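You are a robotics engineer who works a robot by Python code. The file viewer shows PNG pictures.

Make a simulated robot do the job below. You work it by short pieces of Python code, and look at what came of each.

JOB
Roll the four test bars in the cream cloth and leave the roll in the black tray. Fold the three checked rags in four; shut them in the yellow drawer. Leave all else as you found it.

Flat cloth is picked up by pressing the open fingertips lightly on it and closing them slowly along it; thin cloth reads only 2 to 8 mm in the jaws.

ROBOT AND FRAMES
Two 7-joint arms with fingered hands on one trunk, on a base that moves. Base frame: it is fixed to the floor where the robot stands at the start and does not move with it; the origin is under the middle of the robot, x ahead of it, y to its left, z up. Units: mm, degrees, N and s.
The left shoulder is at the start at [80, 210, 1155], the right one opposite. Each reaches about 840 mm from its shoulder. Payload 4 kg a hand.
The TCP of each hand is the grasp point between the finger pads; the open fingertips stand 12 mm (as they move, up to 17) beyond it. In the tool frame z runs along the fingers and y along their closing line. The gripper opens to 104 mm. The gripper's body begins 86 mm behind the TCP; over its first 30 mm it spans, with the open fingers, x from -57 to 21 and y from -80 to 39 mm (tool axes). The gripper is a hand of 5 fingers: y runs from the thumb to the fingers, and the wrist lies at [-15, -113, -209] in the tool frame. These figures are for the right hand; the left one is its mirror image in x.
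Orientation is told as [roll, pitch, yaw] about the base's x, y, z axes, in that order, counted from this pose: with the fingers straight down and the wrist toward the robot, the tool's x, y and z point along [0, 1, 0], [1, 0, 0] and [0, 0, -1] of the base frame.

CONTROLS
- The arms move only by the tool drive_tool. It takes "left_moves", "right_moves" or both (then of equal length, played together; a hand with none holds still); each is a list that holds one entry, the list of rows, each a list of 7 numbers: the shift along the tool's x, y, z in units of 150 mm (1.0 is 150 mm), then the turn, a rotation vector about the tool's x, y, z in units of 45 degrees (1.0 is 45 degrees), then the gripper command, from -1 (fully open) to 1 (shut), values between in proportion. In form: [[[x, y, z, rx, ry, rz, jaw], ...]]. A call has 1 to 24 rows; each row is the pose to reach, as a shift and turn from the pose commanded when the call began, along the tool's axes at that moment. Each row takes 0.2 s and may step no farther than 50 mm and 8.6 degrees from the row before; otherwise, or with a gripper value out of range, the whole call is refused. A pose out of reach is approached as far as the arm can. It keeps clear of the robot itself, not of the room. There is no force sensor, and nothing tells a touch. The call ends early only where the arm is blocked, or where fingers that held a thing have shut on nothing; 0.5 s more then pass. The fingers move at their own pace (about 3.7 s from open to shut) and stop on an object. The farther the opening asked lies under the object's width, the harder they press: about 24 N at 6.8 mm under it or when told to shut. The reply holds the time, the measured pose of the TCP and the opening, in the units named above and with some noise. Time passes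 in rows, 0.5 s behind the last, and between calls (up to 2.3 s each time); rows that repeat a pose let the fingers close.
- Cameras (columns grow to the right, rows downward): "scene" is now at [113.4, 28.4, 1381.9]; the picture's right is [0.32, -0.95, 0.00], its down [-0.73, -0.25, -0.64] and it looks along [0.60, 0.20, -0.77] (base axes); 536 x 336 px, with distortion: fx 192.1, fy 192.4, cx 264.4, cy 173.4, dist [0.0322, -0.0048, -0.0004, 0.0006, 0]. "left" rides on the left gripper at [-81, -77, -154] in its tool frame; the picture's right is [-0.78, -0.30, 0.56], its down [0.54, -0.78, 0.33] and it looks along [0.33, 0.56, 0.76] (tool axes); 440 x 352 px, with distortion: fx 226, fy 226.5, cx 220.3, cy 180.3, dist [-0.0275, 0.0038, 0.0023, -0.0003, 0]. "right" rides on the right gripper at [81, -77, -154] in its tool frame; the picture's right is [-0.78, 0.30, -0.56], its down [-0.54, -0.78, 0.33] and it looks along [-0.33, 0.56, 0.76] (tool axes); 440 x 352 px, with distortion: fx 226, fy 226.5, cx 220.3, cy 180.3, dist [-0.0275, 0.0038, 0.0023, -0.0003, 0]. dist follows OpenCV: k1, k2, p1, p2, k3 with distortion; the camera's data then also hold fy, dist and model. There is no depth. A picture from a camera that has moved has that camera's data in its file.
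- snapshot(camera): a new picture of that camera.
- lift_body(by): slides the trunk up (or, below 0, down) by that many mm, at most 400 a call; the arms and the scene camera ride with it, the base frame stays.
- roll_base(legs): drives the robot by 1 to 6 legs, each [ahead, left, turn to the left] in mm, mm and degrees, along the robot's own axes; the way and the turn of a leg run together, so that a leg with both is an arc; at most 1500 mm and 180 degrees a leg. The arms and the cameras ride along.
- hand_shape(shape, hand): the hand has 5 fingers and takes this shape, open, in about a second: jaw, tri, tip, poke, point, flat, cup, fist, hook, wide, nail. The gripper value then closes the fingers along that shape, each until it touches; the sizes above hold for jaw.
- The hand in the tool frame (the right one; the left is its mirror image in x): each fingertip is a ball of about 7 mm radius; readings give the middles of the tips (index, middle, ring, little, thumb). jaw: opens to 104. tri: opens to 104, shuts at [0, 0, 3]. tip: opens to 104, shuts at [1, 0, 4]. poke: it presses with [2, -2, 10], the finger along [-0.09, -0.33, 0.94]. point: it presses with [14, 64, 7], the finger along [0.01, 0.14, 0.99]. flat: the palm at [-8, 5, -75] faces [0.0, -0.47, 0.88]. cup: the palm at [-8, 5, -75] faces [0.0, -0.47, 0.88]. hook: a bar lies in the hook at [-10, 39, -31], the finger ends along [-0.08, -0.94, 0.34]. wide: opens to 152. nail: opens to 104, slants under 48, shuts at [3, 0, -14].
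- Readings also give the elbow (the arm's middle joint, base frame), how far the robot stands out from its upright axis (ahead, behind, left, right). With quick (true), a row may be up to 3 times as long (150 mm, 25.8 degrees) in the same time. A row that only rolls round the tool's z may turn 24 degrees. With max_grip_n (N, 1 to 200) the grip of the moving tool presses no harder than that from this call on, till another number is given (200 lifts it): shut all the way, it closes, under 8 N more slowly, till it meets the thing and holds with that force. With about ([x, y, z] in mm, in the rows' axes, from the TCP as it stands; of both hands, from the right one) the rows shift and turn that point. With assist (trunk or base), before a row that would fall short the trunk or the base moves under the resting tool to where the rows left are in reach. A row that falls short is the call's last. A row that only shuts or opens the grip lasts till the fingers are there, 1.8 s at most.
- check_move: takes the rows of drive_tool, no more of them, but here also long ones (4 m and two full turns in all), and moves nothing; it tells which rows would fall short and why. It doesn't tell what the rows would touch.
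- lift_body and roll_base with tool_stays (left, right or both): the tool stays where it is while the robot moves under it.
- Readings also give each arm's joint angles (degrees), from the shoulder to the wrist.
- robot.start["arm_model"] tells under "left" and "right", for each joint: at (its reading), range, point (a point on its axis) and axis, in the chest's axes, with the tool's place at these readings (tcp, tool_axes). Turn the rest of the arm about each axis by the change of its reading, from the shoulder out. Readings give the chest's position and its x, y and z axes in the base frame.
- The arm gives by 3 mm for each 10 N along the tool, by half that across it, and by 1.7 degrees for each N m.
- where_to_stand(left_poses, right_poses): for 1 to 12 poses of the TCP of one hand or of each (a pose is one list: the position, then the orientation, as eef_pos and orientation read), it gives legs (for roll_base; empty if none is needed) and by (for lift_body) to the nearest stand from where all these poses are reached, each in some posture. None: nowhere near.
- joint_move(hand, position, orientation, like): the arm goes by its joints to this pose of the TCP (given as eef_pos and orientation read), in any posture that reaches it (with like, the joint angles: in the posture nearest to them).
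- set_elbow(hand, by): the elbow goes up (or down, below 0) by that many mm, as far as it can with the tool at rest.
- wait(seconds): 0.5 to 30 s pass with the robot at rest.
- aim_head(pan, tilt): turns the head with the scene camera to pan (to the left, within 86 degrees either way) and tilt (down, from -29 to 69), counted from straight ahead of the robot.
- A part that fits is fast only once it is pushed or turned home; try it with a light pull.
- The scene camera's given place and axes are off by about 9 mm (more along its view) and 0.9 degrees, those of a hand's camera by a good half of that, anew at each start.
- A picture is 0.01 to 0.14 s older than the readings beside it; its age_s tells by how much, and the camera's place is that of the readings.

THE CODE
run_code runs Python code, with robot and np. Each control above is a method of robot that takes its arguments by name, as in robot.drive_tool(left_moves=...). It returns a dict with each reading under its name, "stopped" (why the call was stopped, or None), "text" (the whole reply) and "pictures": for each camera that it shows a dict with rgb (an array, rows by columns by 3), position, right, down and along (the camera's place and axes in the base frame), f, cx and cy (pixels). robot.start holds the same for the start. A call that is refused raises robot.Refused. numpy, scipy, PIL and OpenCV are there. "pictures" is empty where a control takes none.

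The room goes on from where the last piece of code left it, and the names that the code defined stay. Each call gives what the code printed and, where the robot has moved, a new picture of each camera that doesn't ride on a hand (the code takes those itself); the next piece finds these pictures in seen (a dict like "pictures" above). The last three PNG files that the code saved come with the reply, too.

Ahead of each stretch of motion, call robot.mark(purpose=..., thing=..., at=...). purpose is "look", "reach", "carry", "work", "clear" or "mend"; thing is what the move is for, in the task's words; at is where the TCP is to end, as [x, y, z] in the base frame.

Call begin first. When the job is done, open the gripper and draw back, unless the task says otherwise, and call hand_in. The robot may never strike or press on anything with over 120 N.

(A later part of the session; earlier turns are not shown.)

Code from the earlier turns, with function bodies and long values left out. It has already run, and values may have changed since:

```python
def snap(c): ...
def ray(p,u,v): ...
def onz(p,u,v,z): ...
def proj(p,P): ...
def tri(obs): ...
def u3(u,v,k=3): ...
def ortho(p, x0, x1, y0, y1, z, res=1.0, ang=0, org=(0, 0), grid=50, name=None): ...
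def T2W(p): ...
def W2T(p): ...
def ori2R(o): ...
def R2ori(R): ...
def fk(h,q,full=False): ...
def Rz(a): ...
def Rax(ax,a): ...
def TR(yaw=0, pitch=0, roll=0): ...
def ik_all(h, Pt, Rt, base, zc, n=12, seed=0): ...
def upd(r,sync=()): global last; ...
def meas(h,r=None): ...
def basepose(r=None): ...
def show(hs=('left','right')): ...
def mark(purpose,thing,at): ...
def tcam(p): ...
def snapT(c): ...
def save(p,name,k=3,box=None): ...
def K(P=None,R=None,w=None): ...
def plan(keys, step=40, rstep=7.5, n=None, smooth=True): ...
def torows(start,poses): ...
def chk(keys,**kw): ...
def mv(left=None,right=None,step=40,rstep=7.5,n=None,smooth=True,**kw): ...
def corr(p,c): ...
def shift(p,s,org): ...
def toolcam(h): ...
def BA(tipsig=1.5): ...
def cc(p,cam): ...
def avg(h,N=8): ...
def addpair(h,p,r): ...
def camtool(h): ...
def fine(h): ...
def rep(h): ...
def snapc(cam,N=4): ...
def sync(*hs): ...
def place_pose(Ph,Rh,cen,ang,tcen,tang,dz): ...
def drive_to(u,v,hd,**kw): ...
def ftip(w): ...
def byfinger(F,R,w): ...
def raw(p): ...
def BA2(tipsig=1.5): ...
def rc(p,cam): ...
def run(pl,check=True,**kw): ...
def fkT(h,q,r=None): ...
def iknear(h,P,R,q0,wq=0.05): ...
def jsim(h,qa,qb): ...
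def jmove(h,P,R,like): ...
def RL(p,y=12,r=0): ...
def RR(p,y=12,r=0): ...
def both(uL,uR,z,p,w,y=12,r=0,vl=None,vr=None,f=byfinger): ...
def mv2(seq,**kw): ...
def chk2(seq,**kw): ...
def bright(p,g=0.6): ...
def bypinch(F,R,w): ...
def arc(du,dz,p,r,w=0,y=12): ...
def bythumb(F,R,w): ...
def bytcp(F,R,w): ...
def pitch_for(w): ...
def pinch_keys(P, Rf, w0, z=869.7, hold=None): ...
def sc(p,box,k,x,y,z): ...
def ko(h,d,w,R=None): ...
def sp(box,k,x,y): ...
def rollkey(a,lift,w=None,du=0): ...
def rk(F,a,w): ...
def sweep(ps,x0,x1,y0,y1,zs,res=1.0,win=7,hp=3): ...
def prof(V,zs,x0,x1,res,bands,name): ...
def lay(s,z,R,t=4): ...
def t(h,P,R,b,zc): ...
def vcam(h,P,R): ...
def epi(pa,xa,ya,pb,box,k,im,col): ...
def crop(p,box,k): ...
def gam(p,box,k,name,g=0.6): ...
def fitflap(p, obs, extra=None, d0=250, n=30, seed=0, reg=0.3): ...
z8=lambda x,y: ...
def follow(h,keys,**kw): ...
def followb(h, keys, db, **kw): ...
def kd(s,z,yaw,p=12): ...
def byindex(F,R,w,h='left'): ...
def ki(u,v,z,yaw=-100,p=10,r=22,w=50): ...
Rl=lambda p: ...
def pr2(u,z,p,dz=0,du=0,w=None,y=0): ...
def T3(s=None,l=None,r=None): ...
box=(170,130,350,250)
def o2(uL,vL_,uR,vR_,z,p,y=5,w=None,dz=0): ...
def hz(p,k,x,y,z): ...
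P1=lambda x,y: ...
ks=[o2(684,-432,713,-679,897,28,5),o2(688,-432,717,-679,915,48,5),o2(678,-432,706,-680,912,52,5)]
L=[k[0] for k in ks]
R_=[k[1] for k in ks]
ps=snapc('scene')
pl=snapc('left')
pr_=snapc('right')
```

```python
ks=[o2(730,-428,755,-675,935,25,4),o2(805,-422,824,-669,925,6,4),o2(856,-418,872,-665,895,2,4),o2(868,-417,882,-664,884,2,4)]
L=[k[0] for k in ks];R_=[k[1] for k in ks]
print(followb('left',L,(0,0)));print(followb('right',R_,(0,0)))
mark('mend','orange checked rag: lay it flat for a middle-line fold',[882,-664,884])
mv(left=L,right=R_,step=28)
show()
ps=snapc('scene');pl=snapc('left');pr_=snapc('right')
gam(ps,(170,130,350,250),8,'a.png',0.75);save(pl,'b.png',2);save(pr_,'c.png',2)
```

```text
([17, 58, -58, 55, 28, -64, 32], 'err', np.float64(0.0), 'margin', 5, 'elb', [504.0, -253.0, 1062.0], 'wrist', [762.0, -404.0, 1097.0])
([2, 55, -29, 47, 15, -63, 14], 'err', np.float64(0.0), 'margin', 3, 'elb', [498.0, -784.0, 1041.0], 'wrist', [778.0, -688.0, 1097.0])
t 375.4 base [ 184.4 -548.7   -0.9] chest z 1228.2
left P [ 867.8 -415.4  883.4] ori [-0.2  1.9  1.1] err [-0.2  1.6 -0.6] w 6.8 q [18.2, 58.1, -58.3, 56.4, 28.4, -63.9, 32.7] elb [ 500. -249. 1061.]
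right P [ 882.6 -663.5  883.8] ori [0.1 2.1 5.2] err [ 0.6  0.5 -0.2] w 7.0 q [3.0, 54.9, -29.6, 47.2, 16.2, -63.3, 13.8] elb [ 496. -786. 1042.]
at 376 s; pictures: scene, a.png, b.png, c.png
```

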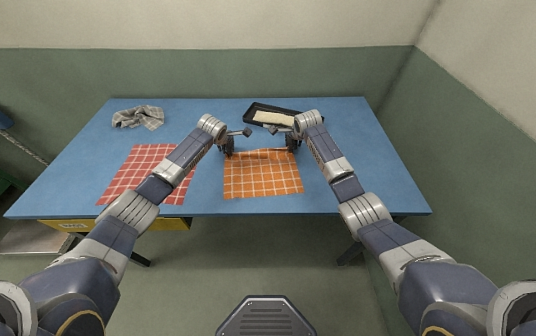

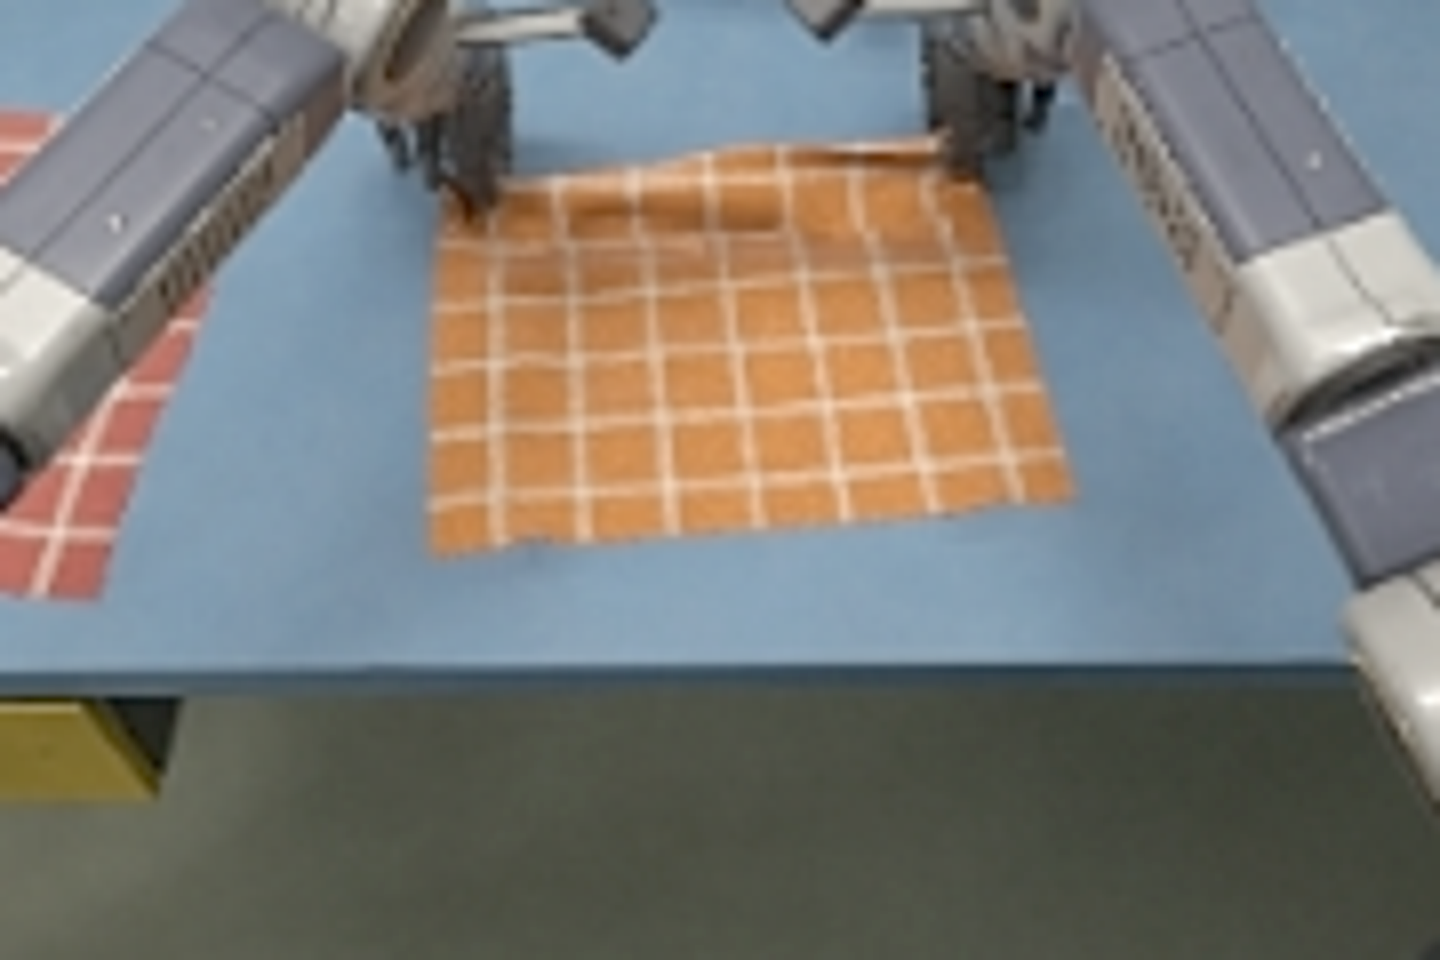

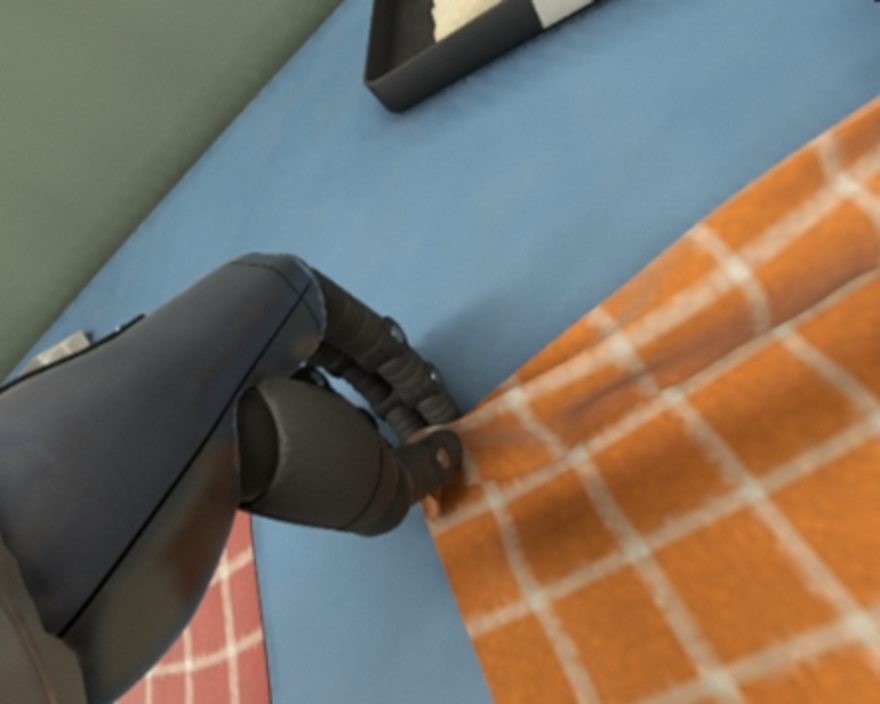

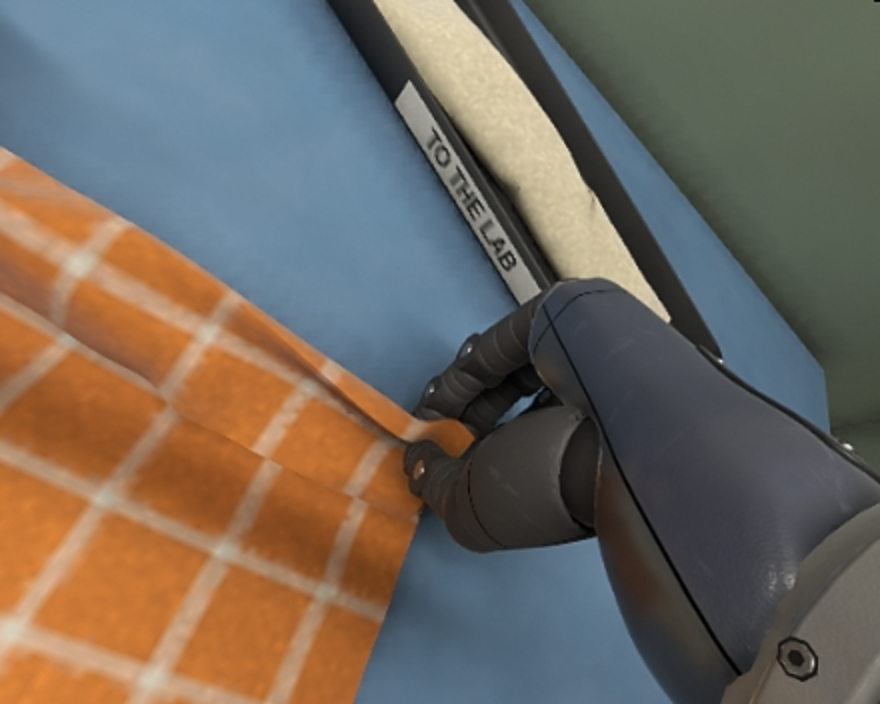

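```python
for nm,(x,y) in dict(NL=(430,555),NR=(1077,497),l150L=(436,305),l150R=(1006,259),l150_1=(494,301),l150_7=(955,263),l190_1=(494,363),l190_7=(972,326)).items():
    print(nm,onz(ps,*sp(box,8,x,y),862).round(0))
print('L',[hz(pl,2,*q,863).tolist() for q in[(470,633),(538,602),(637,550),(753,490)]],'R',[hz(pr_,2,*q,863).tolist() for q in[(387,617),(326,592),(226,551),(104,497)]])
mark('mend','orange checked rag: regrip on its middle line',[822,-652,890])
# open on the spot, then up and back
a=o2(868,-417,882,-664,884,2,4,w=40)
mv(left=[a[0],K()],right=[a[1],K()],n=2,smooth=False)
ks=[o2(866,-419,880,-662,905,0,4,w=52),o2(835,-425,850,-656,915,0,4,w=52),o2(806,-430,824,-652,898,0,4,w=52)]
L=[(k[0][0],TR(4.3,0,0),52) for k in ks];R_=[(k[1][0],TR(4.3,0,0),52) for k in ks]
mv(left=L,right=R_,step=25)
show()
ps=snapc('scene');pl=snapc('left');pr_=snapc('right')
gam(ps,(170,130,350,250),8,'a.png',0.75);save(pl,'b.png',2);save(pr_,'c.png',2)
```

```text
NL [ 657. -406.  862.]
NR [ 681. -701.  862.]
l150L [ 803. -392.  862.]
l150R [ 827. -685.  862.]
l150_1 [ 805. -422.  862.]
l150_7 [ 825. -659.  862.]
l190_1 [ 765. -425.  862.]
l190_7 [ 783. -663.  862.]
L [[801.0, -392.0, 863.0], [803.0, -423.0, 863.0], [806.0, -463.0, 863.0], [809.0, -503.0, 863.0]] R [[825.0, -687.0, 863.0], [822.0, -660.0, 863.0], [818.0, -621.0, 863.0], [814.0, -580.0, 863.0]]
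Traceback (most recent call last):
  File "code158", line 7, in <module>
    mv(left=[a[0],K()],right=[a[1],K()],n=2,smooth=False)
    ~~^^^^^^^^^^^^^^^^^^^^^^^^^^^^^^^^^^^^^^^^^^^^^^^^^^^
  File "code9", line 57, in mv
    return run(plan(keys,step,rstep,n,smooth),**kw)
               ~~~~^^^^^^^^^^^^^^^^^^^^^^^^^^
  File "code9", line 20, in plan
    if n is not None and n[i] is not None: q=max(q,n[i])
                         ~^^^
TypeError: 'int' object is not subscriptable
at 376 s; pictures: none, as the robot has not moved
```

```python
a=o2(868,-417,882,-664,884,2,4,w=44)
mv(left=[a[0]],right=[a[1]],smooth=False)
print(last['left_grip_width'],last['right_grip_width'])
Rm=TR(4.6,0,0)
L=[K((866,-418,904),TR(2,1,0),52),K((836,-423,914),Rm,52),K((804,-428,892),Rm,52)]
R_=[K((880,-663,904),Rm,52),K((852,-658,914),Rm,52),K((822,-654,892),Rm,52)]
mv(left=L,right=R_,step=25)
show()
ps=snapc('scene');pl=snapc('left');pr_=snapc('right')
gam(ps,(170,130,350,250),8,'a.png',0.75);save(pl,'b.png',2);save(pr_,'c.png',2)
```

```text
41.6 42.0
t 378.3 base [ 184.4 -548.7   -0.9] chest z 1227.6
left P [ 803.7 -426.9  892. ] ori [ 0.  -0.1  4.7] err [-0.3  1.1 -0. ] w 49.7 q [25.2, 50.1, -62.8, 77.3, 18.9, -73.9, 43.7] elb [ 465. -231. 1028.]
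right P [ 821.9 -654.   892.2] ori [-0.1 -0.1  4.6] err [-0.1  0.   0.2] w 50.2 q [6.9, 43.1, -31.6, 69.8, 10.2, -71.7, 18.8] elb [ 451. -796.  997.]
at 378 s; pictures: scene, a.png, b.png, c.png
```

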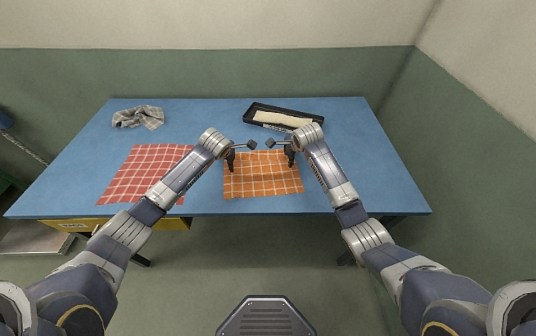

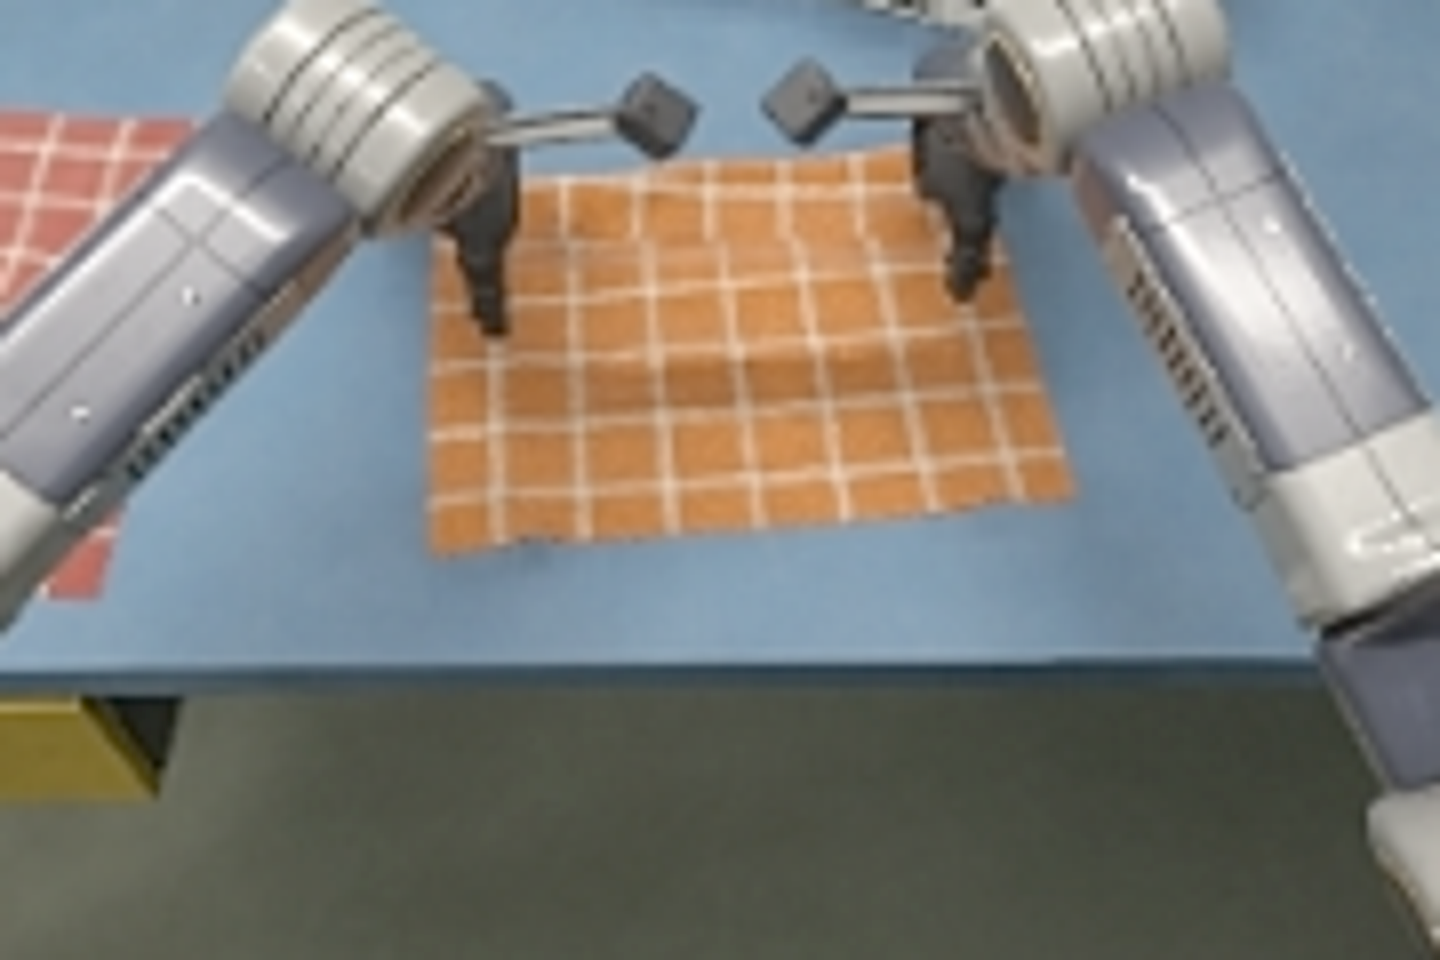

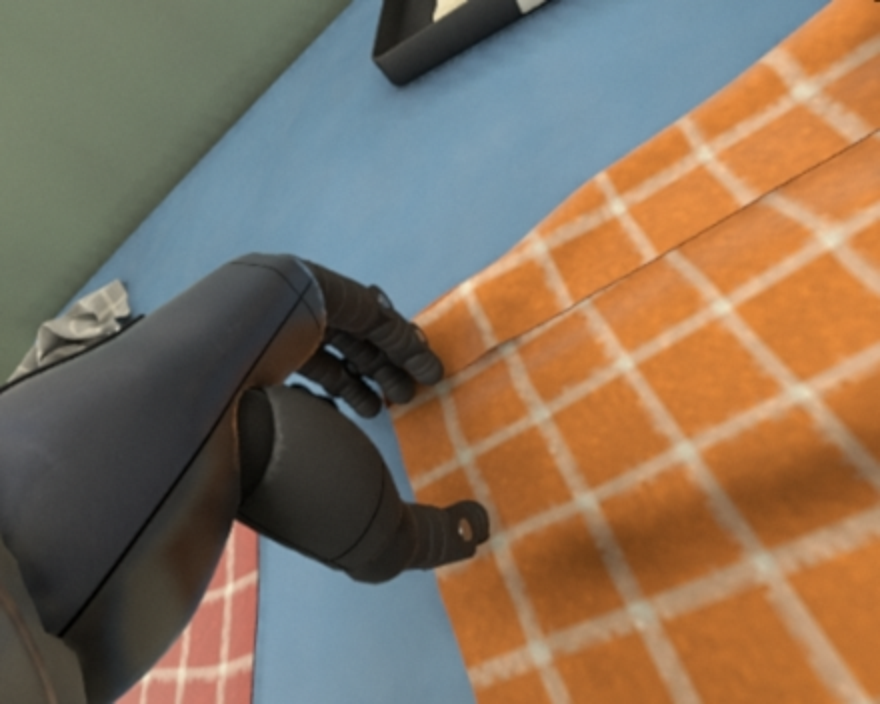

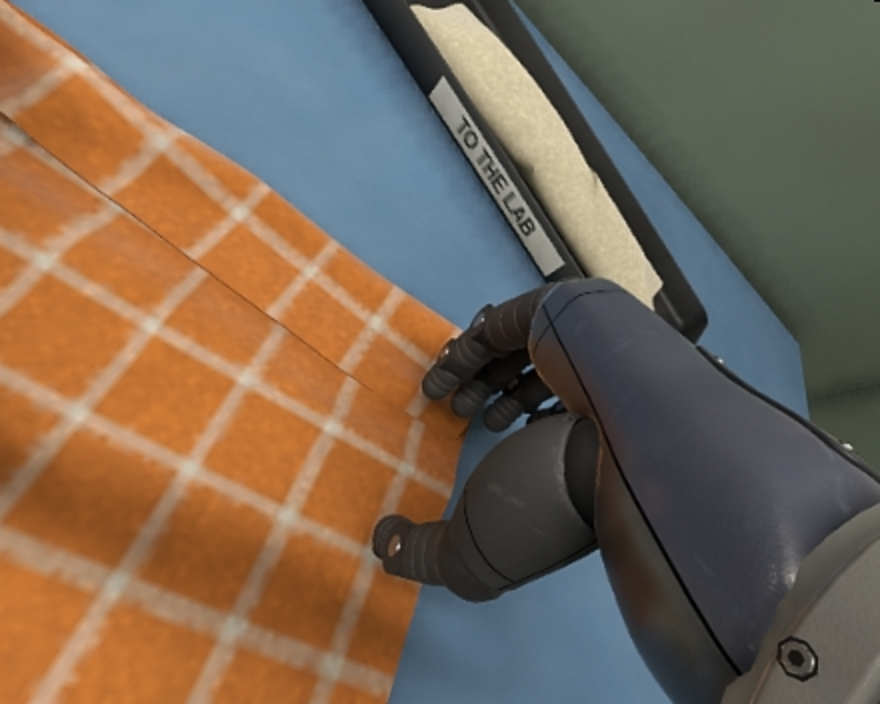

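```python
print('L mid',[hz(pl,2,*q,863).tolist() for q in[(413,487),(466,455),(539,414),(627,364)]],'hem',[hz(pl,2,*q,866).tolist() for q in[(390,407),(440,383),(500,345)]])
print('R mid',[hz(pr_,2,*q,863).tolist() for q in[(450,497),(406,469),(332,427),(246,379)]],'hem',[hz(pr_,2,*q,866).tolist() for q in[(467,432),(412,413),(345,372)]])
for h in('left','right'): rep(h)
```

```text
L mid [[801.0, -391.0, 863.0], [804.0, -423.0, 863.0], [806.0, -462.0, 863.0], [809.0, -503.0, 863.0]] hem [[845.0, -390.0, 866.0], [843.0, -422.0, 866.0], [844.0, -458.0, 866.0]]
R mid [[824.0, -687.0, 863.0], [822.0, -660.0, 863.0], [819.0, -620.0, 863.0], [815.0, -580.0, 863.0]] hem [[857.0, -681.0, 866.0], [846.0, -649.0, 866.0], [843.0, -611.0, 866.0]]
left P [ 804.5 -426.7  892.3] err [0.5 1.3 0.3] roterr [-0.  -0.1  0. ] w 49.7 tipz [888.7 888.3 892.2 904.6 889.6] tips [[-6, 33, 4], [11, 33, 4], [28, 34, 0], [43, 36, -12], [0, -33, 3]] chest 1227.6 t 378.3
right P [ 821.3 -653.8  891.9] err [-0.7  0.2 -0.1] roterr [-0.1 -0.1 -0. ] w 50.2 tipz [886.8 887.9 892.5 904.2 888.4] tips [[6, 32, 5], [-10, 33, 4], [-28, 34, 0], [-43, 35, -12], [0, -33, 3]] chest 1227.6 t 378.3
at 378 s; pictures: none, as the robot has not moved
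```

```python
Rf=lambda p:TR(4.6,p,0)
PL=(804,-429);PR=(821.5,-654)
L=[K((*PL,880),Rf(-2),34),K((*PL,869.8),Rf(-2.2),34),K()]+pinch_keys(PL,Rf,34,z=869.8)
R_=[K((*PR,880),Rf(-2),34),K((*PR,869.8),Rf(-2.2),34),K()]+pinch_keys(PR,Rf,34,z=869.8)
mark('reach','orange checked rag: middle line',[821.5,-654,870])
mv(left=L,right=R_,step=[6,5]+[40]*(len(L)-2),smooth=False,max_grip_n=12)
for h in('left','right'): rep(h)
pl=snapc('left');pr_=snapc('right');save(pl,'b.png',2);save(pr_,'c.png',2)
```

```text
left P [ 804.5 -427.7  871.7] err [0.5 1.3 2.5] roterr [-0.3 -0.1 -0.1] w 7.7 tipz [868.9 870.2 873.2 884.  871.6] tips [[-6, 12, 4], [11, 9, 2], [28, 5, -1], [42, 8, -12], [-1, -3, 0]] chest 1228.0 t 382.3
right P [ 821.3 -653.6  870.9] err [-0.2  0.4  1.7] roterr [ 0.  -0.2  0.1] w 8.4 tipz [868.2 869.6 871.2 882.7 869.7] tips [[5, 9, 4], [-11, 10, 2], [-28, 5, 0], [-42, 9, -11], [1, -5, 1]] chest 1228.0 t 382.3
at 382 s; pictures: scene, b.png, c.png
```

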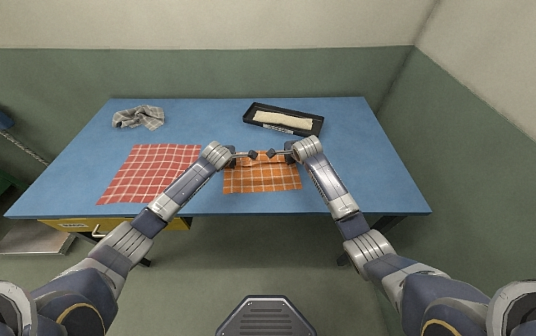

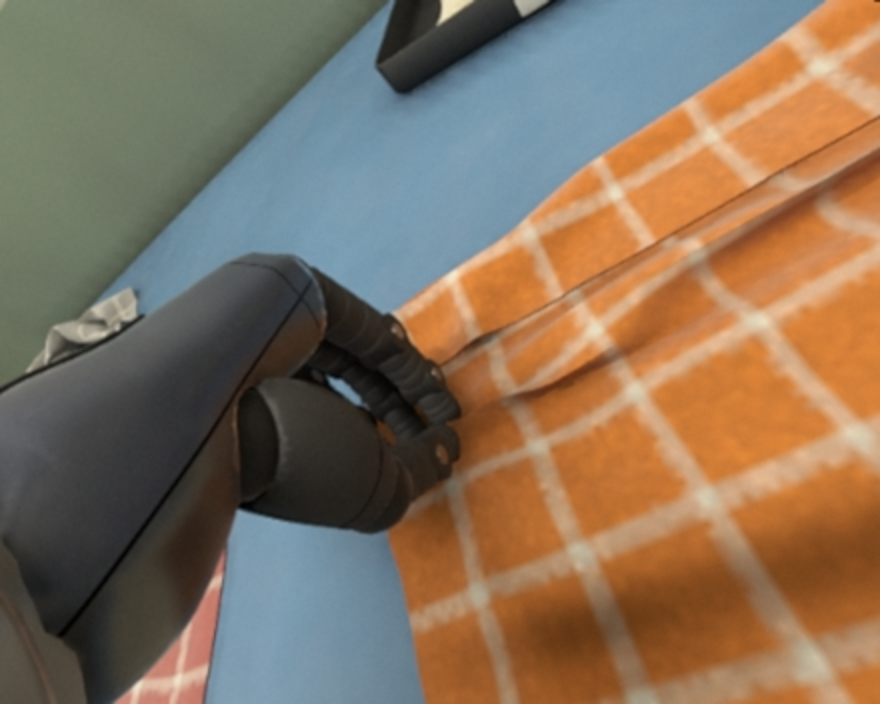

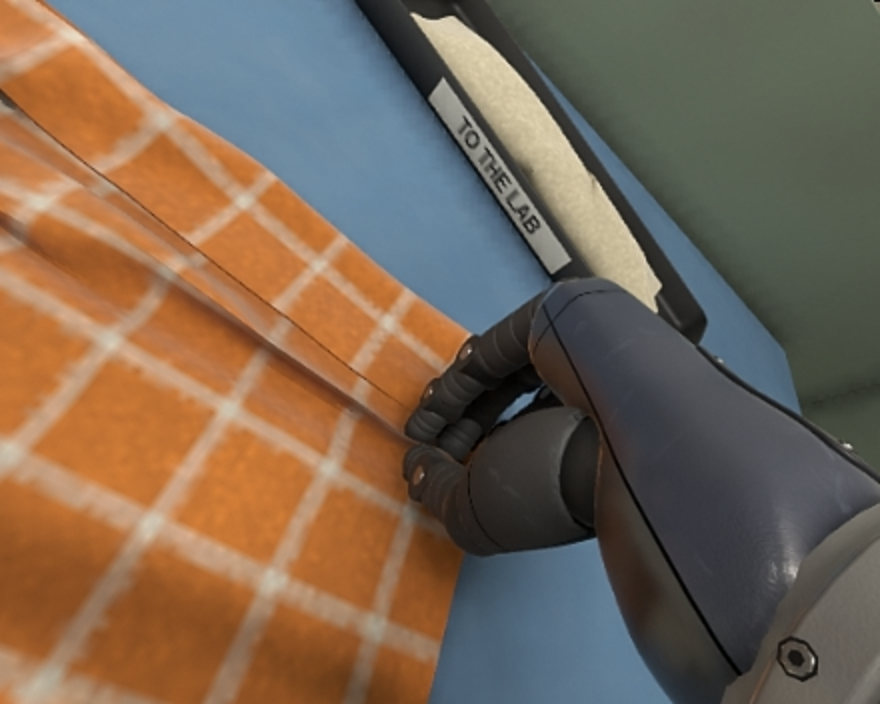

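```python
L=[K((805,-429,895),TR(4.6,-5,0)),K((826,-429,965),TR(3,-4,0)),K((834,-429,1035),TR(0,0,0))]
R_=[K((822,-654,895),TR(4.6,-5,0)),K((838,-654,965),TR(3,-4,0)),K((834,-655,1035),TR(0,0,0))]
print(followb('left',L,(0,0)));print(followb('right',R_,(0,0)))
mark('work','orange checked rag: first fold',[834,-655,1035])
mv(left=L,right=R_,step=[10,24,24])
show()
ps=snapc('scene');pl=snapc('left');pr_=snapc('right')
gam(ps,(170,90,350,210),8,'a.png',0.75);save(pl,'b.png',2);save(pr_,'c.png',2)
```

```text
([20, 68, -53, 73, 33, -85, 34], 'err', np.float64(0.0), 'margin', 30, 'elb', [522.0, -236.0, 1105.0], 'wrist', [721.0, -414.0, 1244.0])
([4, 60, -29, 70, 14, -90, 23], 'err', np.float64(0.0), 'margin', 25, 'elb', [512.0, -791.0, 1064.0], 'wrist', [721.0, -670.0, 1244.0])
t 384.8 base [ 184.3 -548.7   -0.9] chest z 1228.6
left P [ 833.4 -427.7 1034.9] ori [-0.1 -0.1 -0.1] err [-0.6  1.3 -0.1] w 2.6 q [20.4, 67.8, -52.7, 74.5, 32.7, -85.6, 34.5] elb [ 520. -233. 1104.]
right P [ 833.9 -654.4 1035.6] ori [0.2 0.  0.2] err [-0.1  0.6  0.6] w 8.6 q [3.8, 59.7, -27.4, 71.6, 13.0, -90.4, 22.3] elb [ 510. -789. 1062.]
at 387 s; pictures: scene, a.png, b.png, c.png
```

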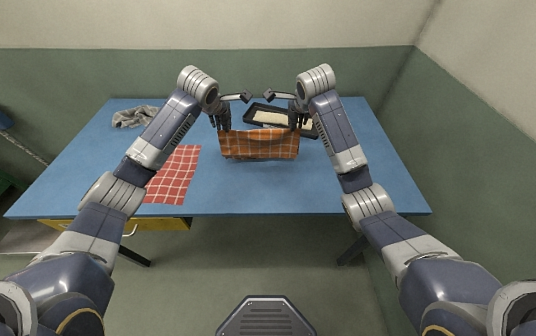

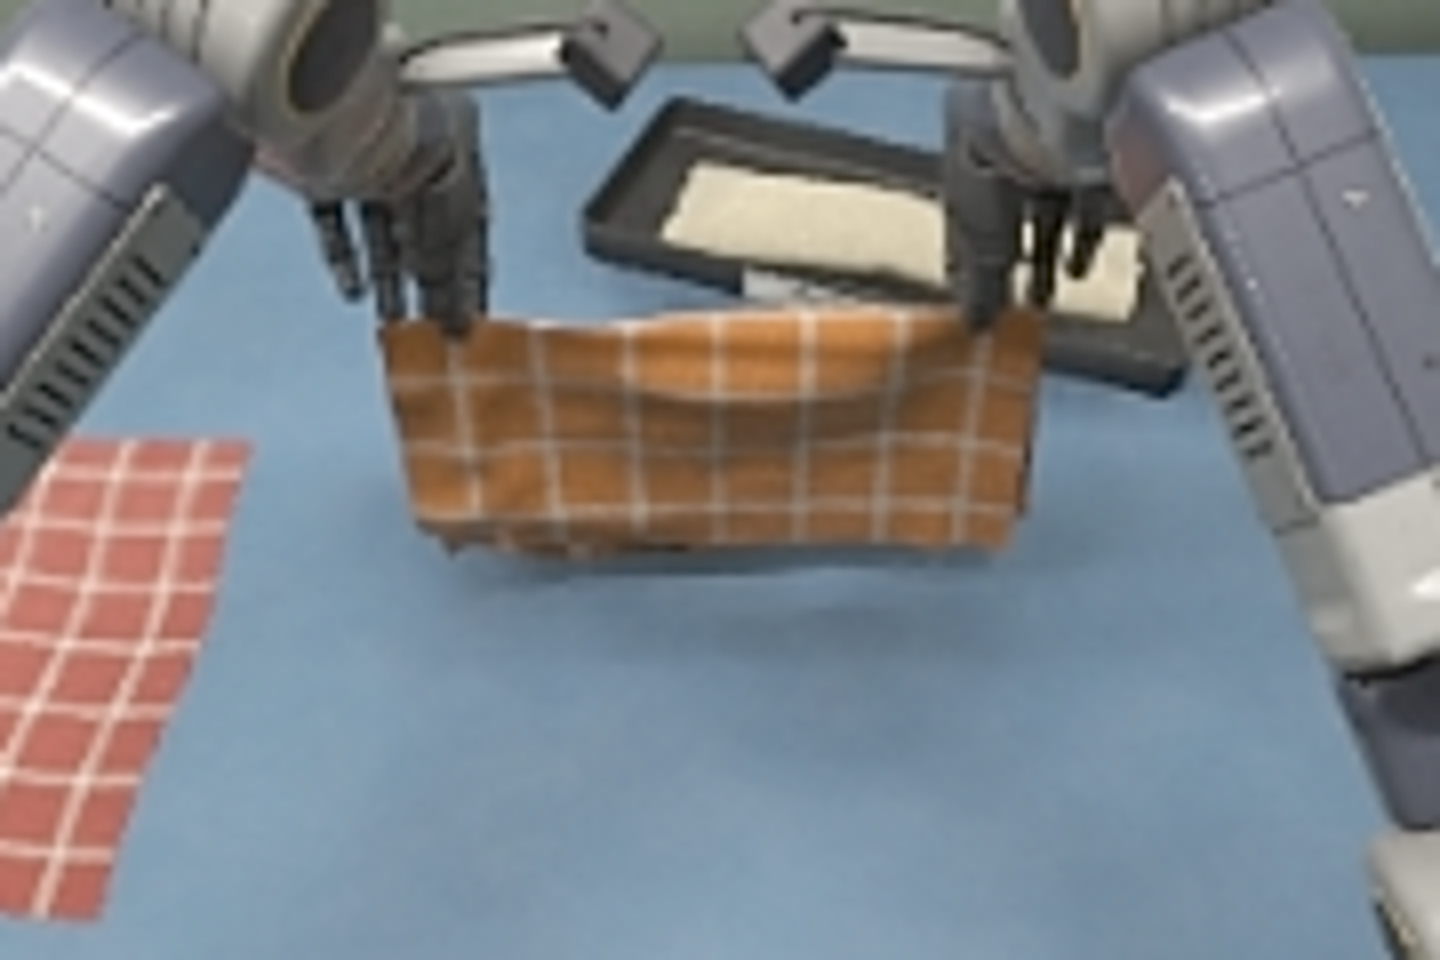

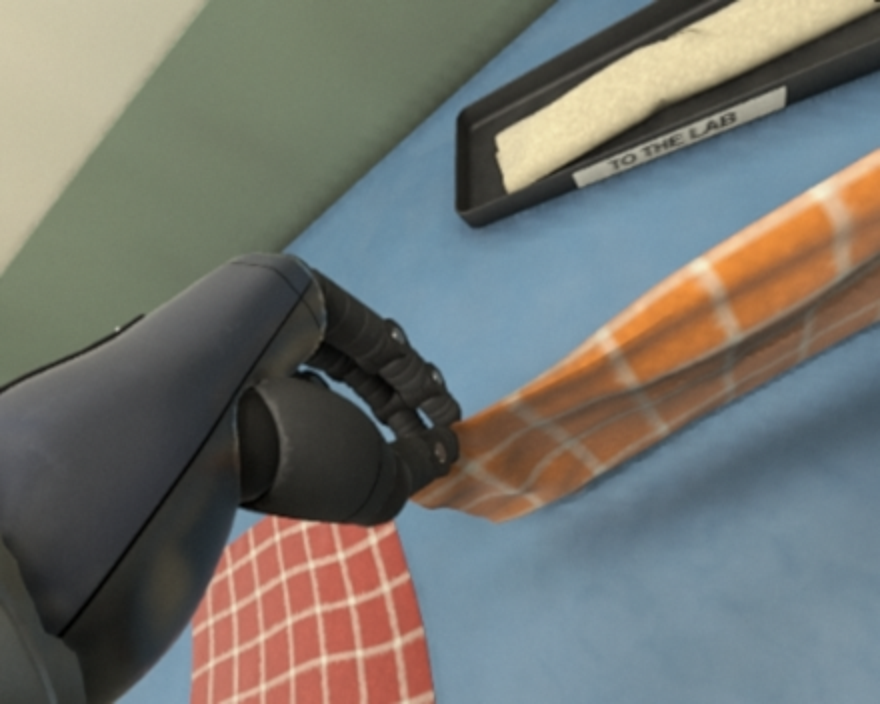

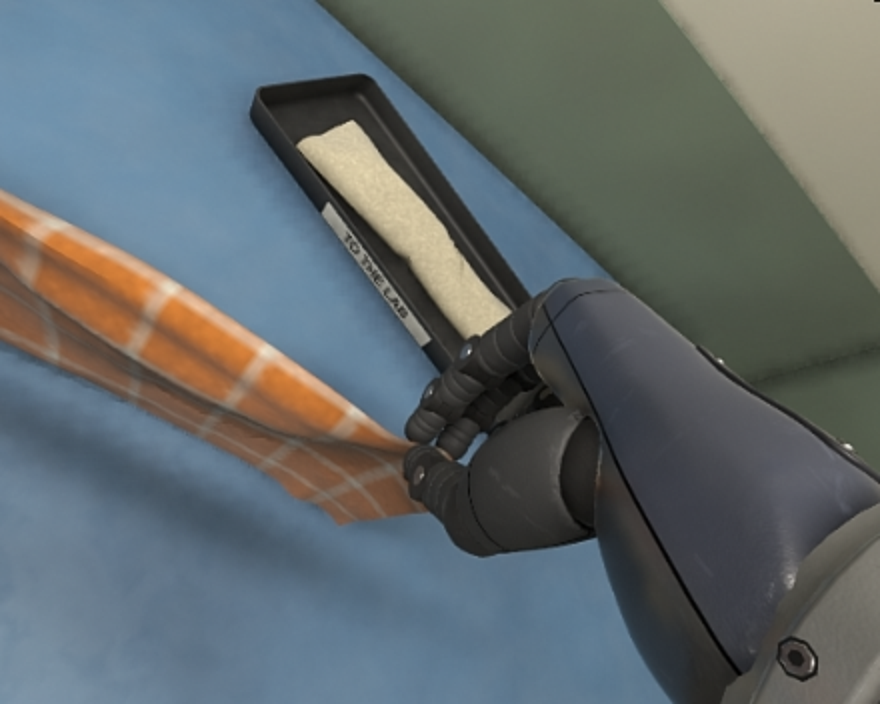

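```python
pth=[(828,1022,0),(795,992,-6),(745,945,-16),(690,902,-26),(655,884,-32)]
L=[K((u,-429,z),TR(0,p,0)) for u,z,p in pth];R_=[K((u,-655.5,z),TR(0,p,0)) for u,z,p in pth]
print(followb('left',L,(0,0)));print(followb('right',R_,(0,0)))
mark('work','orange checked rag: first fold',[655,-655,884])
mv(left=L,right=R_,step=20)
show()
ps=snapc('scene');pl=snapc('left');pr_=snapc('right')
gam(ps,(170,130,350,250),8,'a.png',0.75);save(pl,'b.png',2);save(pr_,'c.png',2)
```

```text
([81, 34, -131, 113, -40, -58, 77], 'err', np.float64(0.1), 'margin', 16, 'elb', [286.0, -161.0, 988.0], 'wrist', [448.0, -414.0, 1001.0])
([16, -17, -33, 111, -36, -31, 29], 'err', np.float64(0.1), 'margin', 25, 'elb', [161.0, -741.0, 947.0], 'wrist', [448.0, -671.0, 1001.0])
t 390.5 base [ 184.3 -548.7   -0.9] chest z 1228.7
left P [ 654.6 -427.3  884.6] ori [ -0.2 -32.1   0.1] err [-0.4  1.7  0.6] w 2.2 q [88.4, 30.0, -133.2, 113.1, -41.4, -54.0, 72.1] elb [ 260. -177.  976.]
right P [ 655.5 -655.6  883.9] ori [ -0.1 -32.1  -0. ] err [ 0.5 -0.1 -0.1] w 8.1 q [20.6, -17.9, -36.5, 111.1, -34.7, -29.9, 25.7] elb [ 158. -731.  948.]
at 391 s; pictures: scene, a.png, b.png, c.png
```

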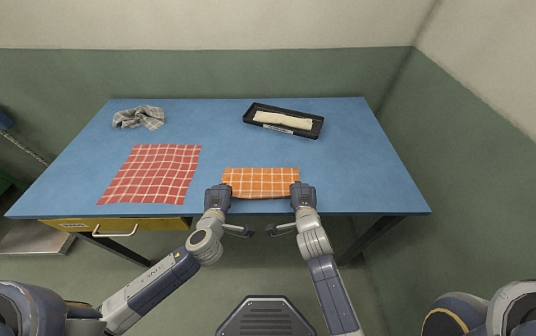

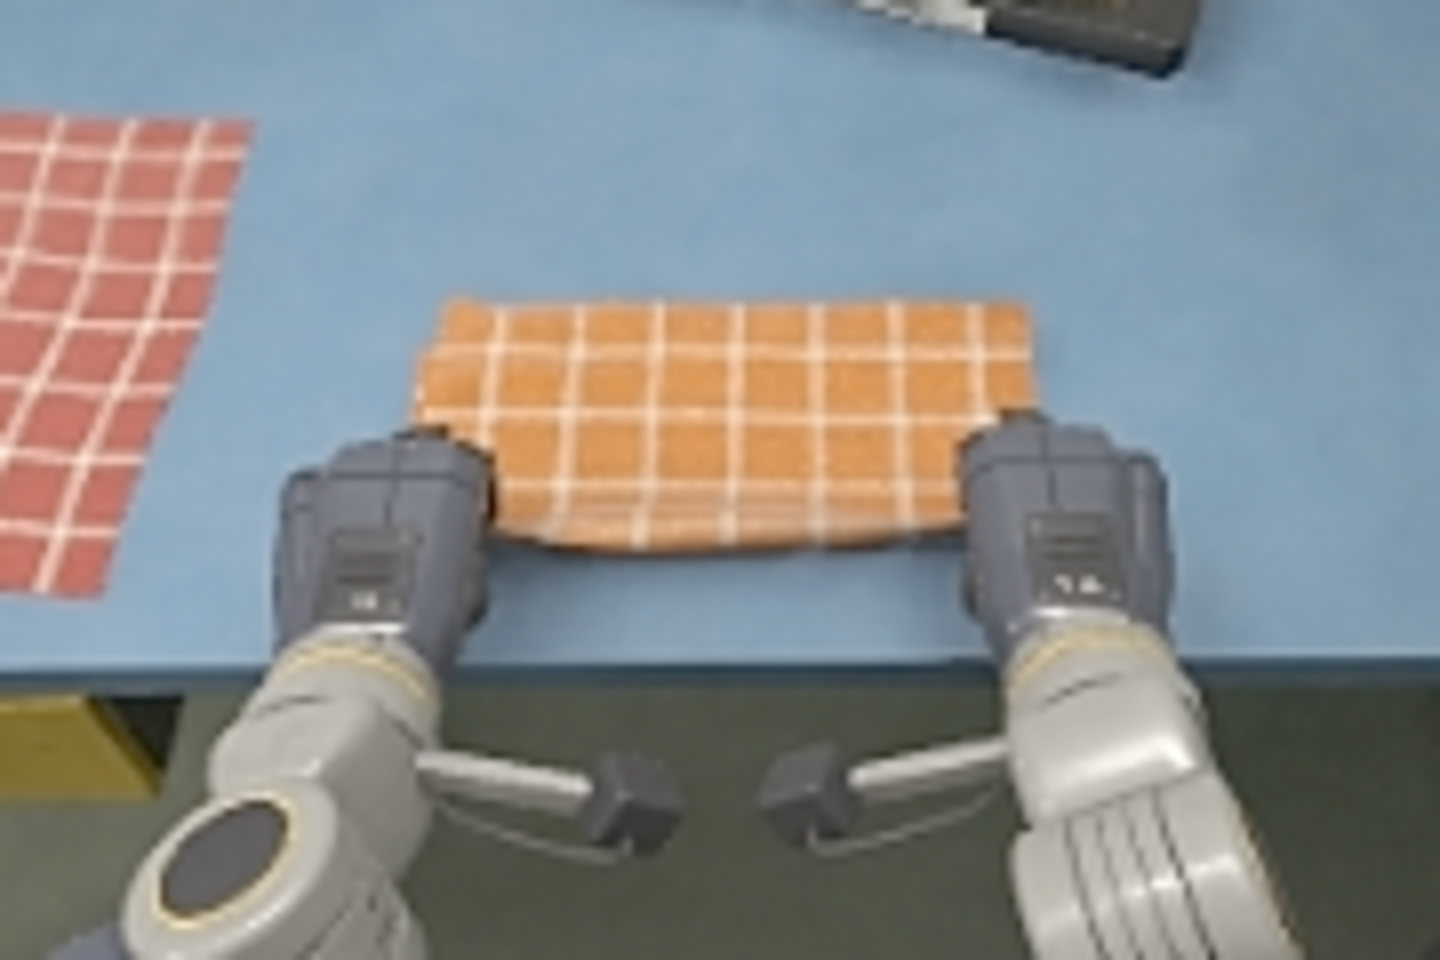

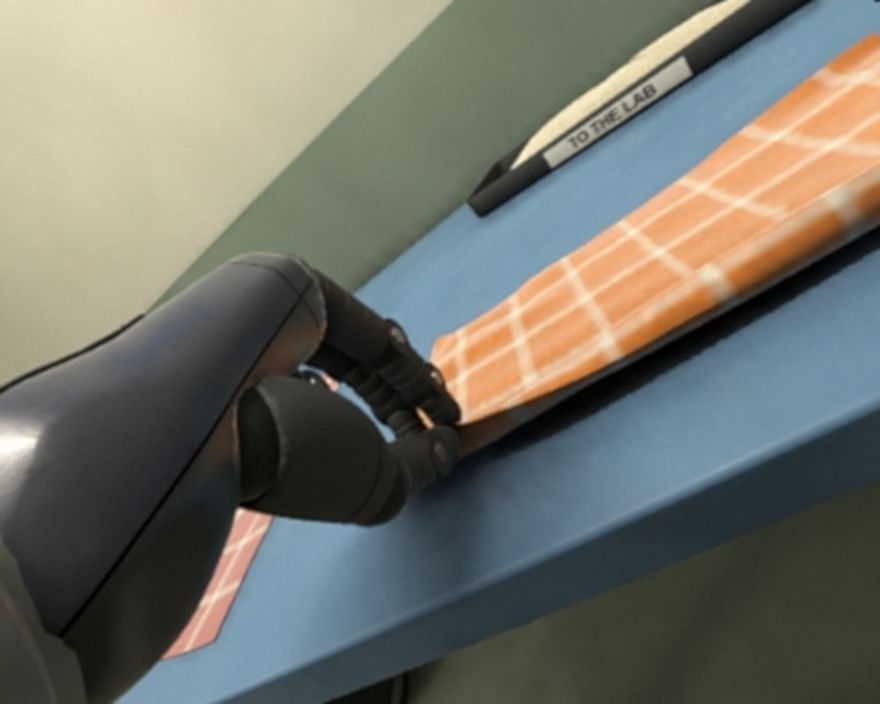

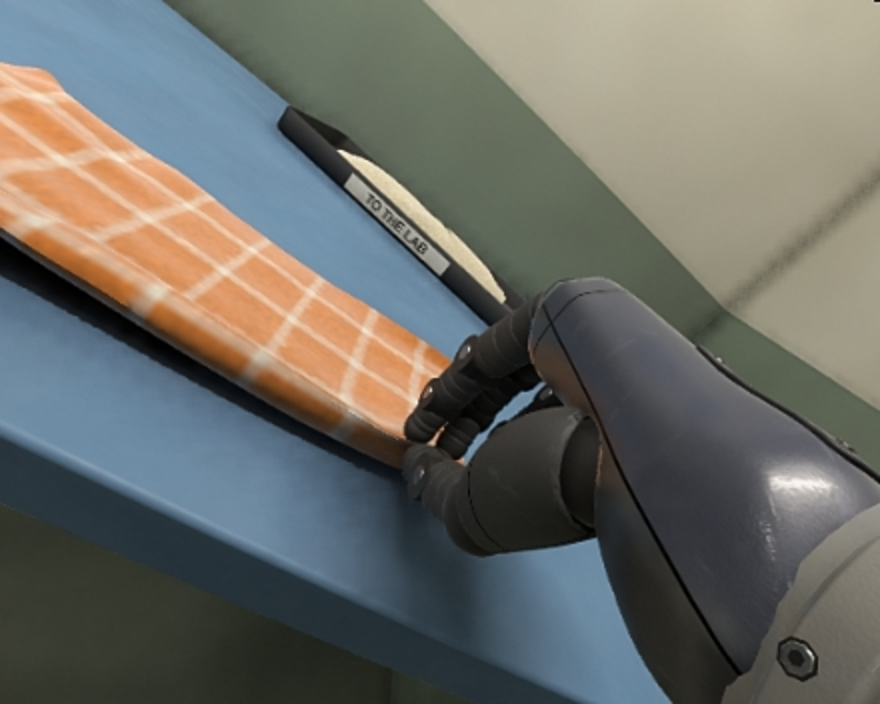

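```python
mark('clear','orange checked rag',[770,-625,940])
mv(left=[K((654,-429,885),TR(0,-26,0),30)],right=[K((654,-655.5,885),TR(0,-26,0),30)],smooth=False)
dvb=549-160
L=[K((650,-428,912),TR(0,-20,0),44),K((715,-410,945),TR(-1,-8,0),50),K((796,-2-dvb,935),TR(-2,0,0),50)]
R_=[K((650,-654,912),TR(0,-20,0),44),K((715,-640,945),TR(-1,-8,0),50),K((791,-234-dvb,935),TR(-2,0,0),50)]
print(followb('left',L,(0,0)));print(followb('right',R_,(0,0)))
mv(left=L,right=R_,step=[14,35,35])
ps=snapc('scene');gam(ps,(170,130,350,250),8,'a.png',0.75)
mark('reach','red checked rag',[791,-234,935])
drive_to(186,-160,0)
show()
ps=snapc('scene');pl=snapc('left');pr_=snapc('right')
save(pl,'b.png',2);save(pr_,'c.png',2)
```

```text
([35, 57, -68, 82, 32, -74, 35], 'err', np.float64(0.1), 'margin', 28, 'elb', [462.0, -187.0, 1059.0], 'wrist', [683.0, -372.0, 1144.0])
([1, 44, -31, 78, 3, -83, 30], 'err', np.float64(0.0), 'margin', 29, 'elb', [456.0, -778.0, 1000.0], 'wrist', [677.0, -634.0, 1144.0])
leg [ -1.4 388.7   0.9]
t 397.2 base [ 1.886e+02 -1.600e+02 -1.000e-01] chest z 1228.3
left P [796.    8.5 933.9] ori [-0.1  0.  -1.1] err [-0.7  0.1 -0.3] w 49.5 q [32.9, 52.5, -61.0, 83.5, 27.6, -76.3, 31.5] elb [ 453.  192. 1038.]
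right P [ 795.4 -224.7  934.4] ori [-0.2  0.1 -1.4] err [ 0.5 -0.2  0.2] w 48.4 q [4.2, 44.8, -35.6, 78.3, 5.9, -83.6, 32.4] elb [ 465. -395. 1004.]
at 397 s; pictures: scene, a.png, b.png, c.png
```

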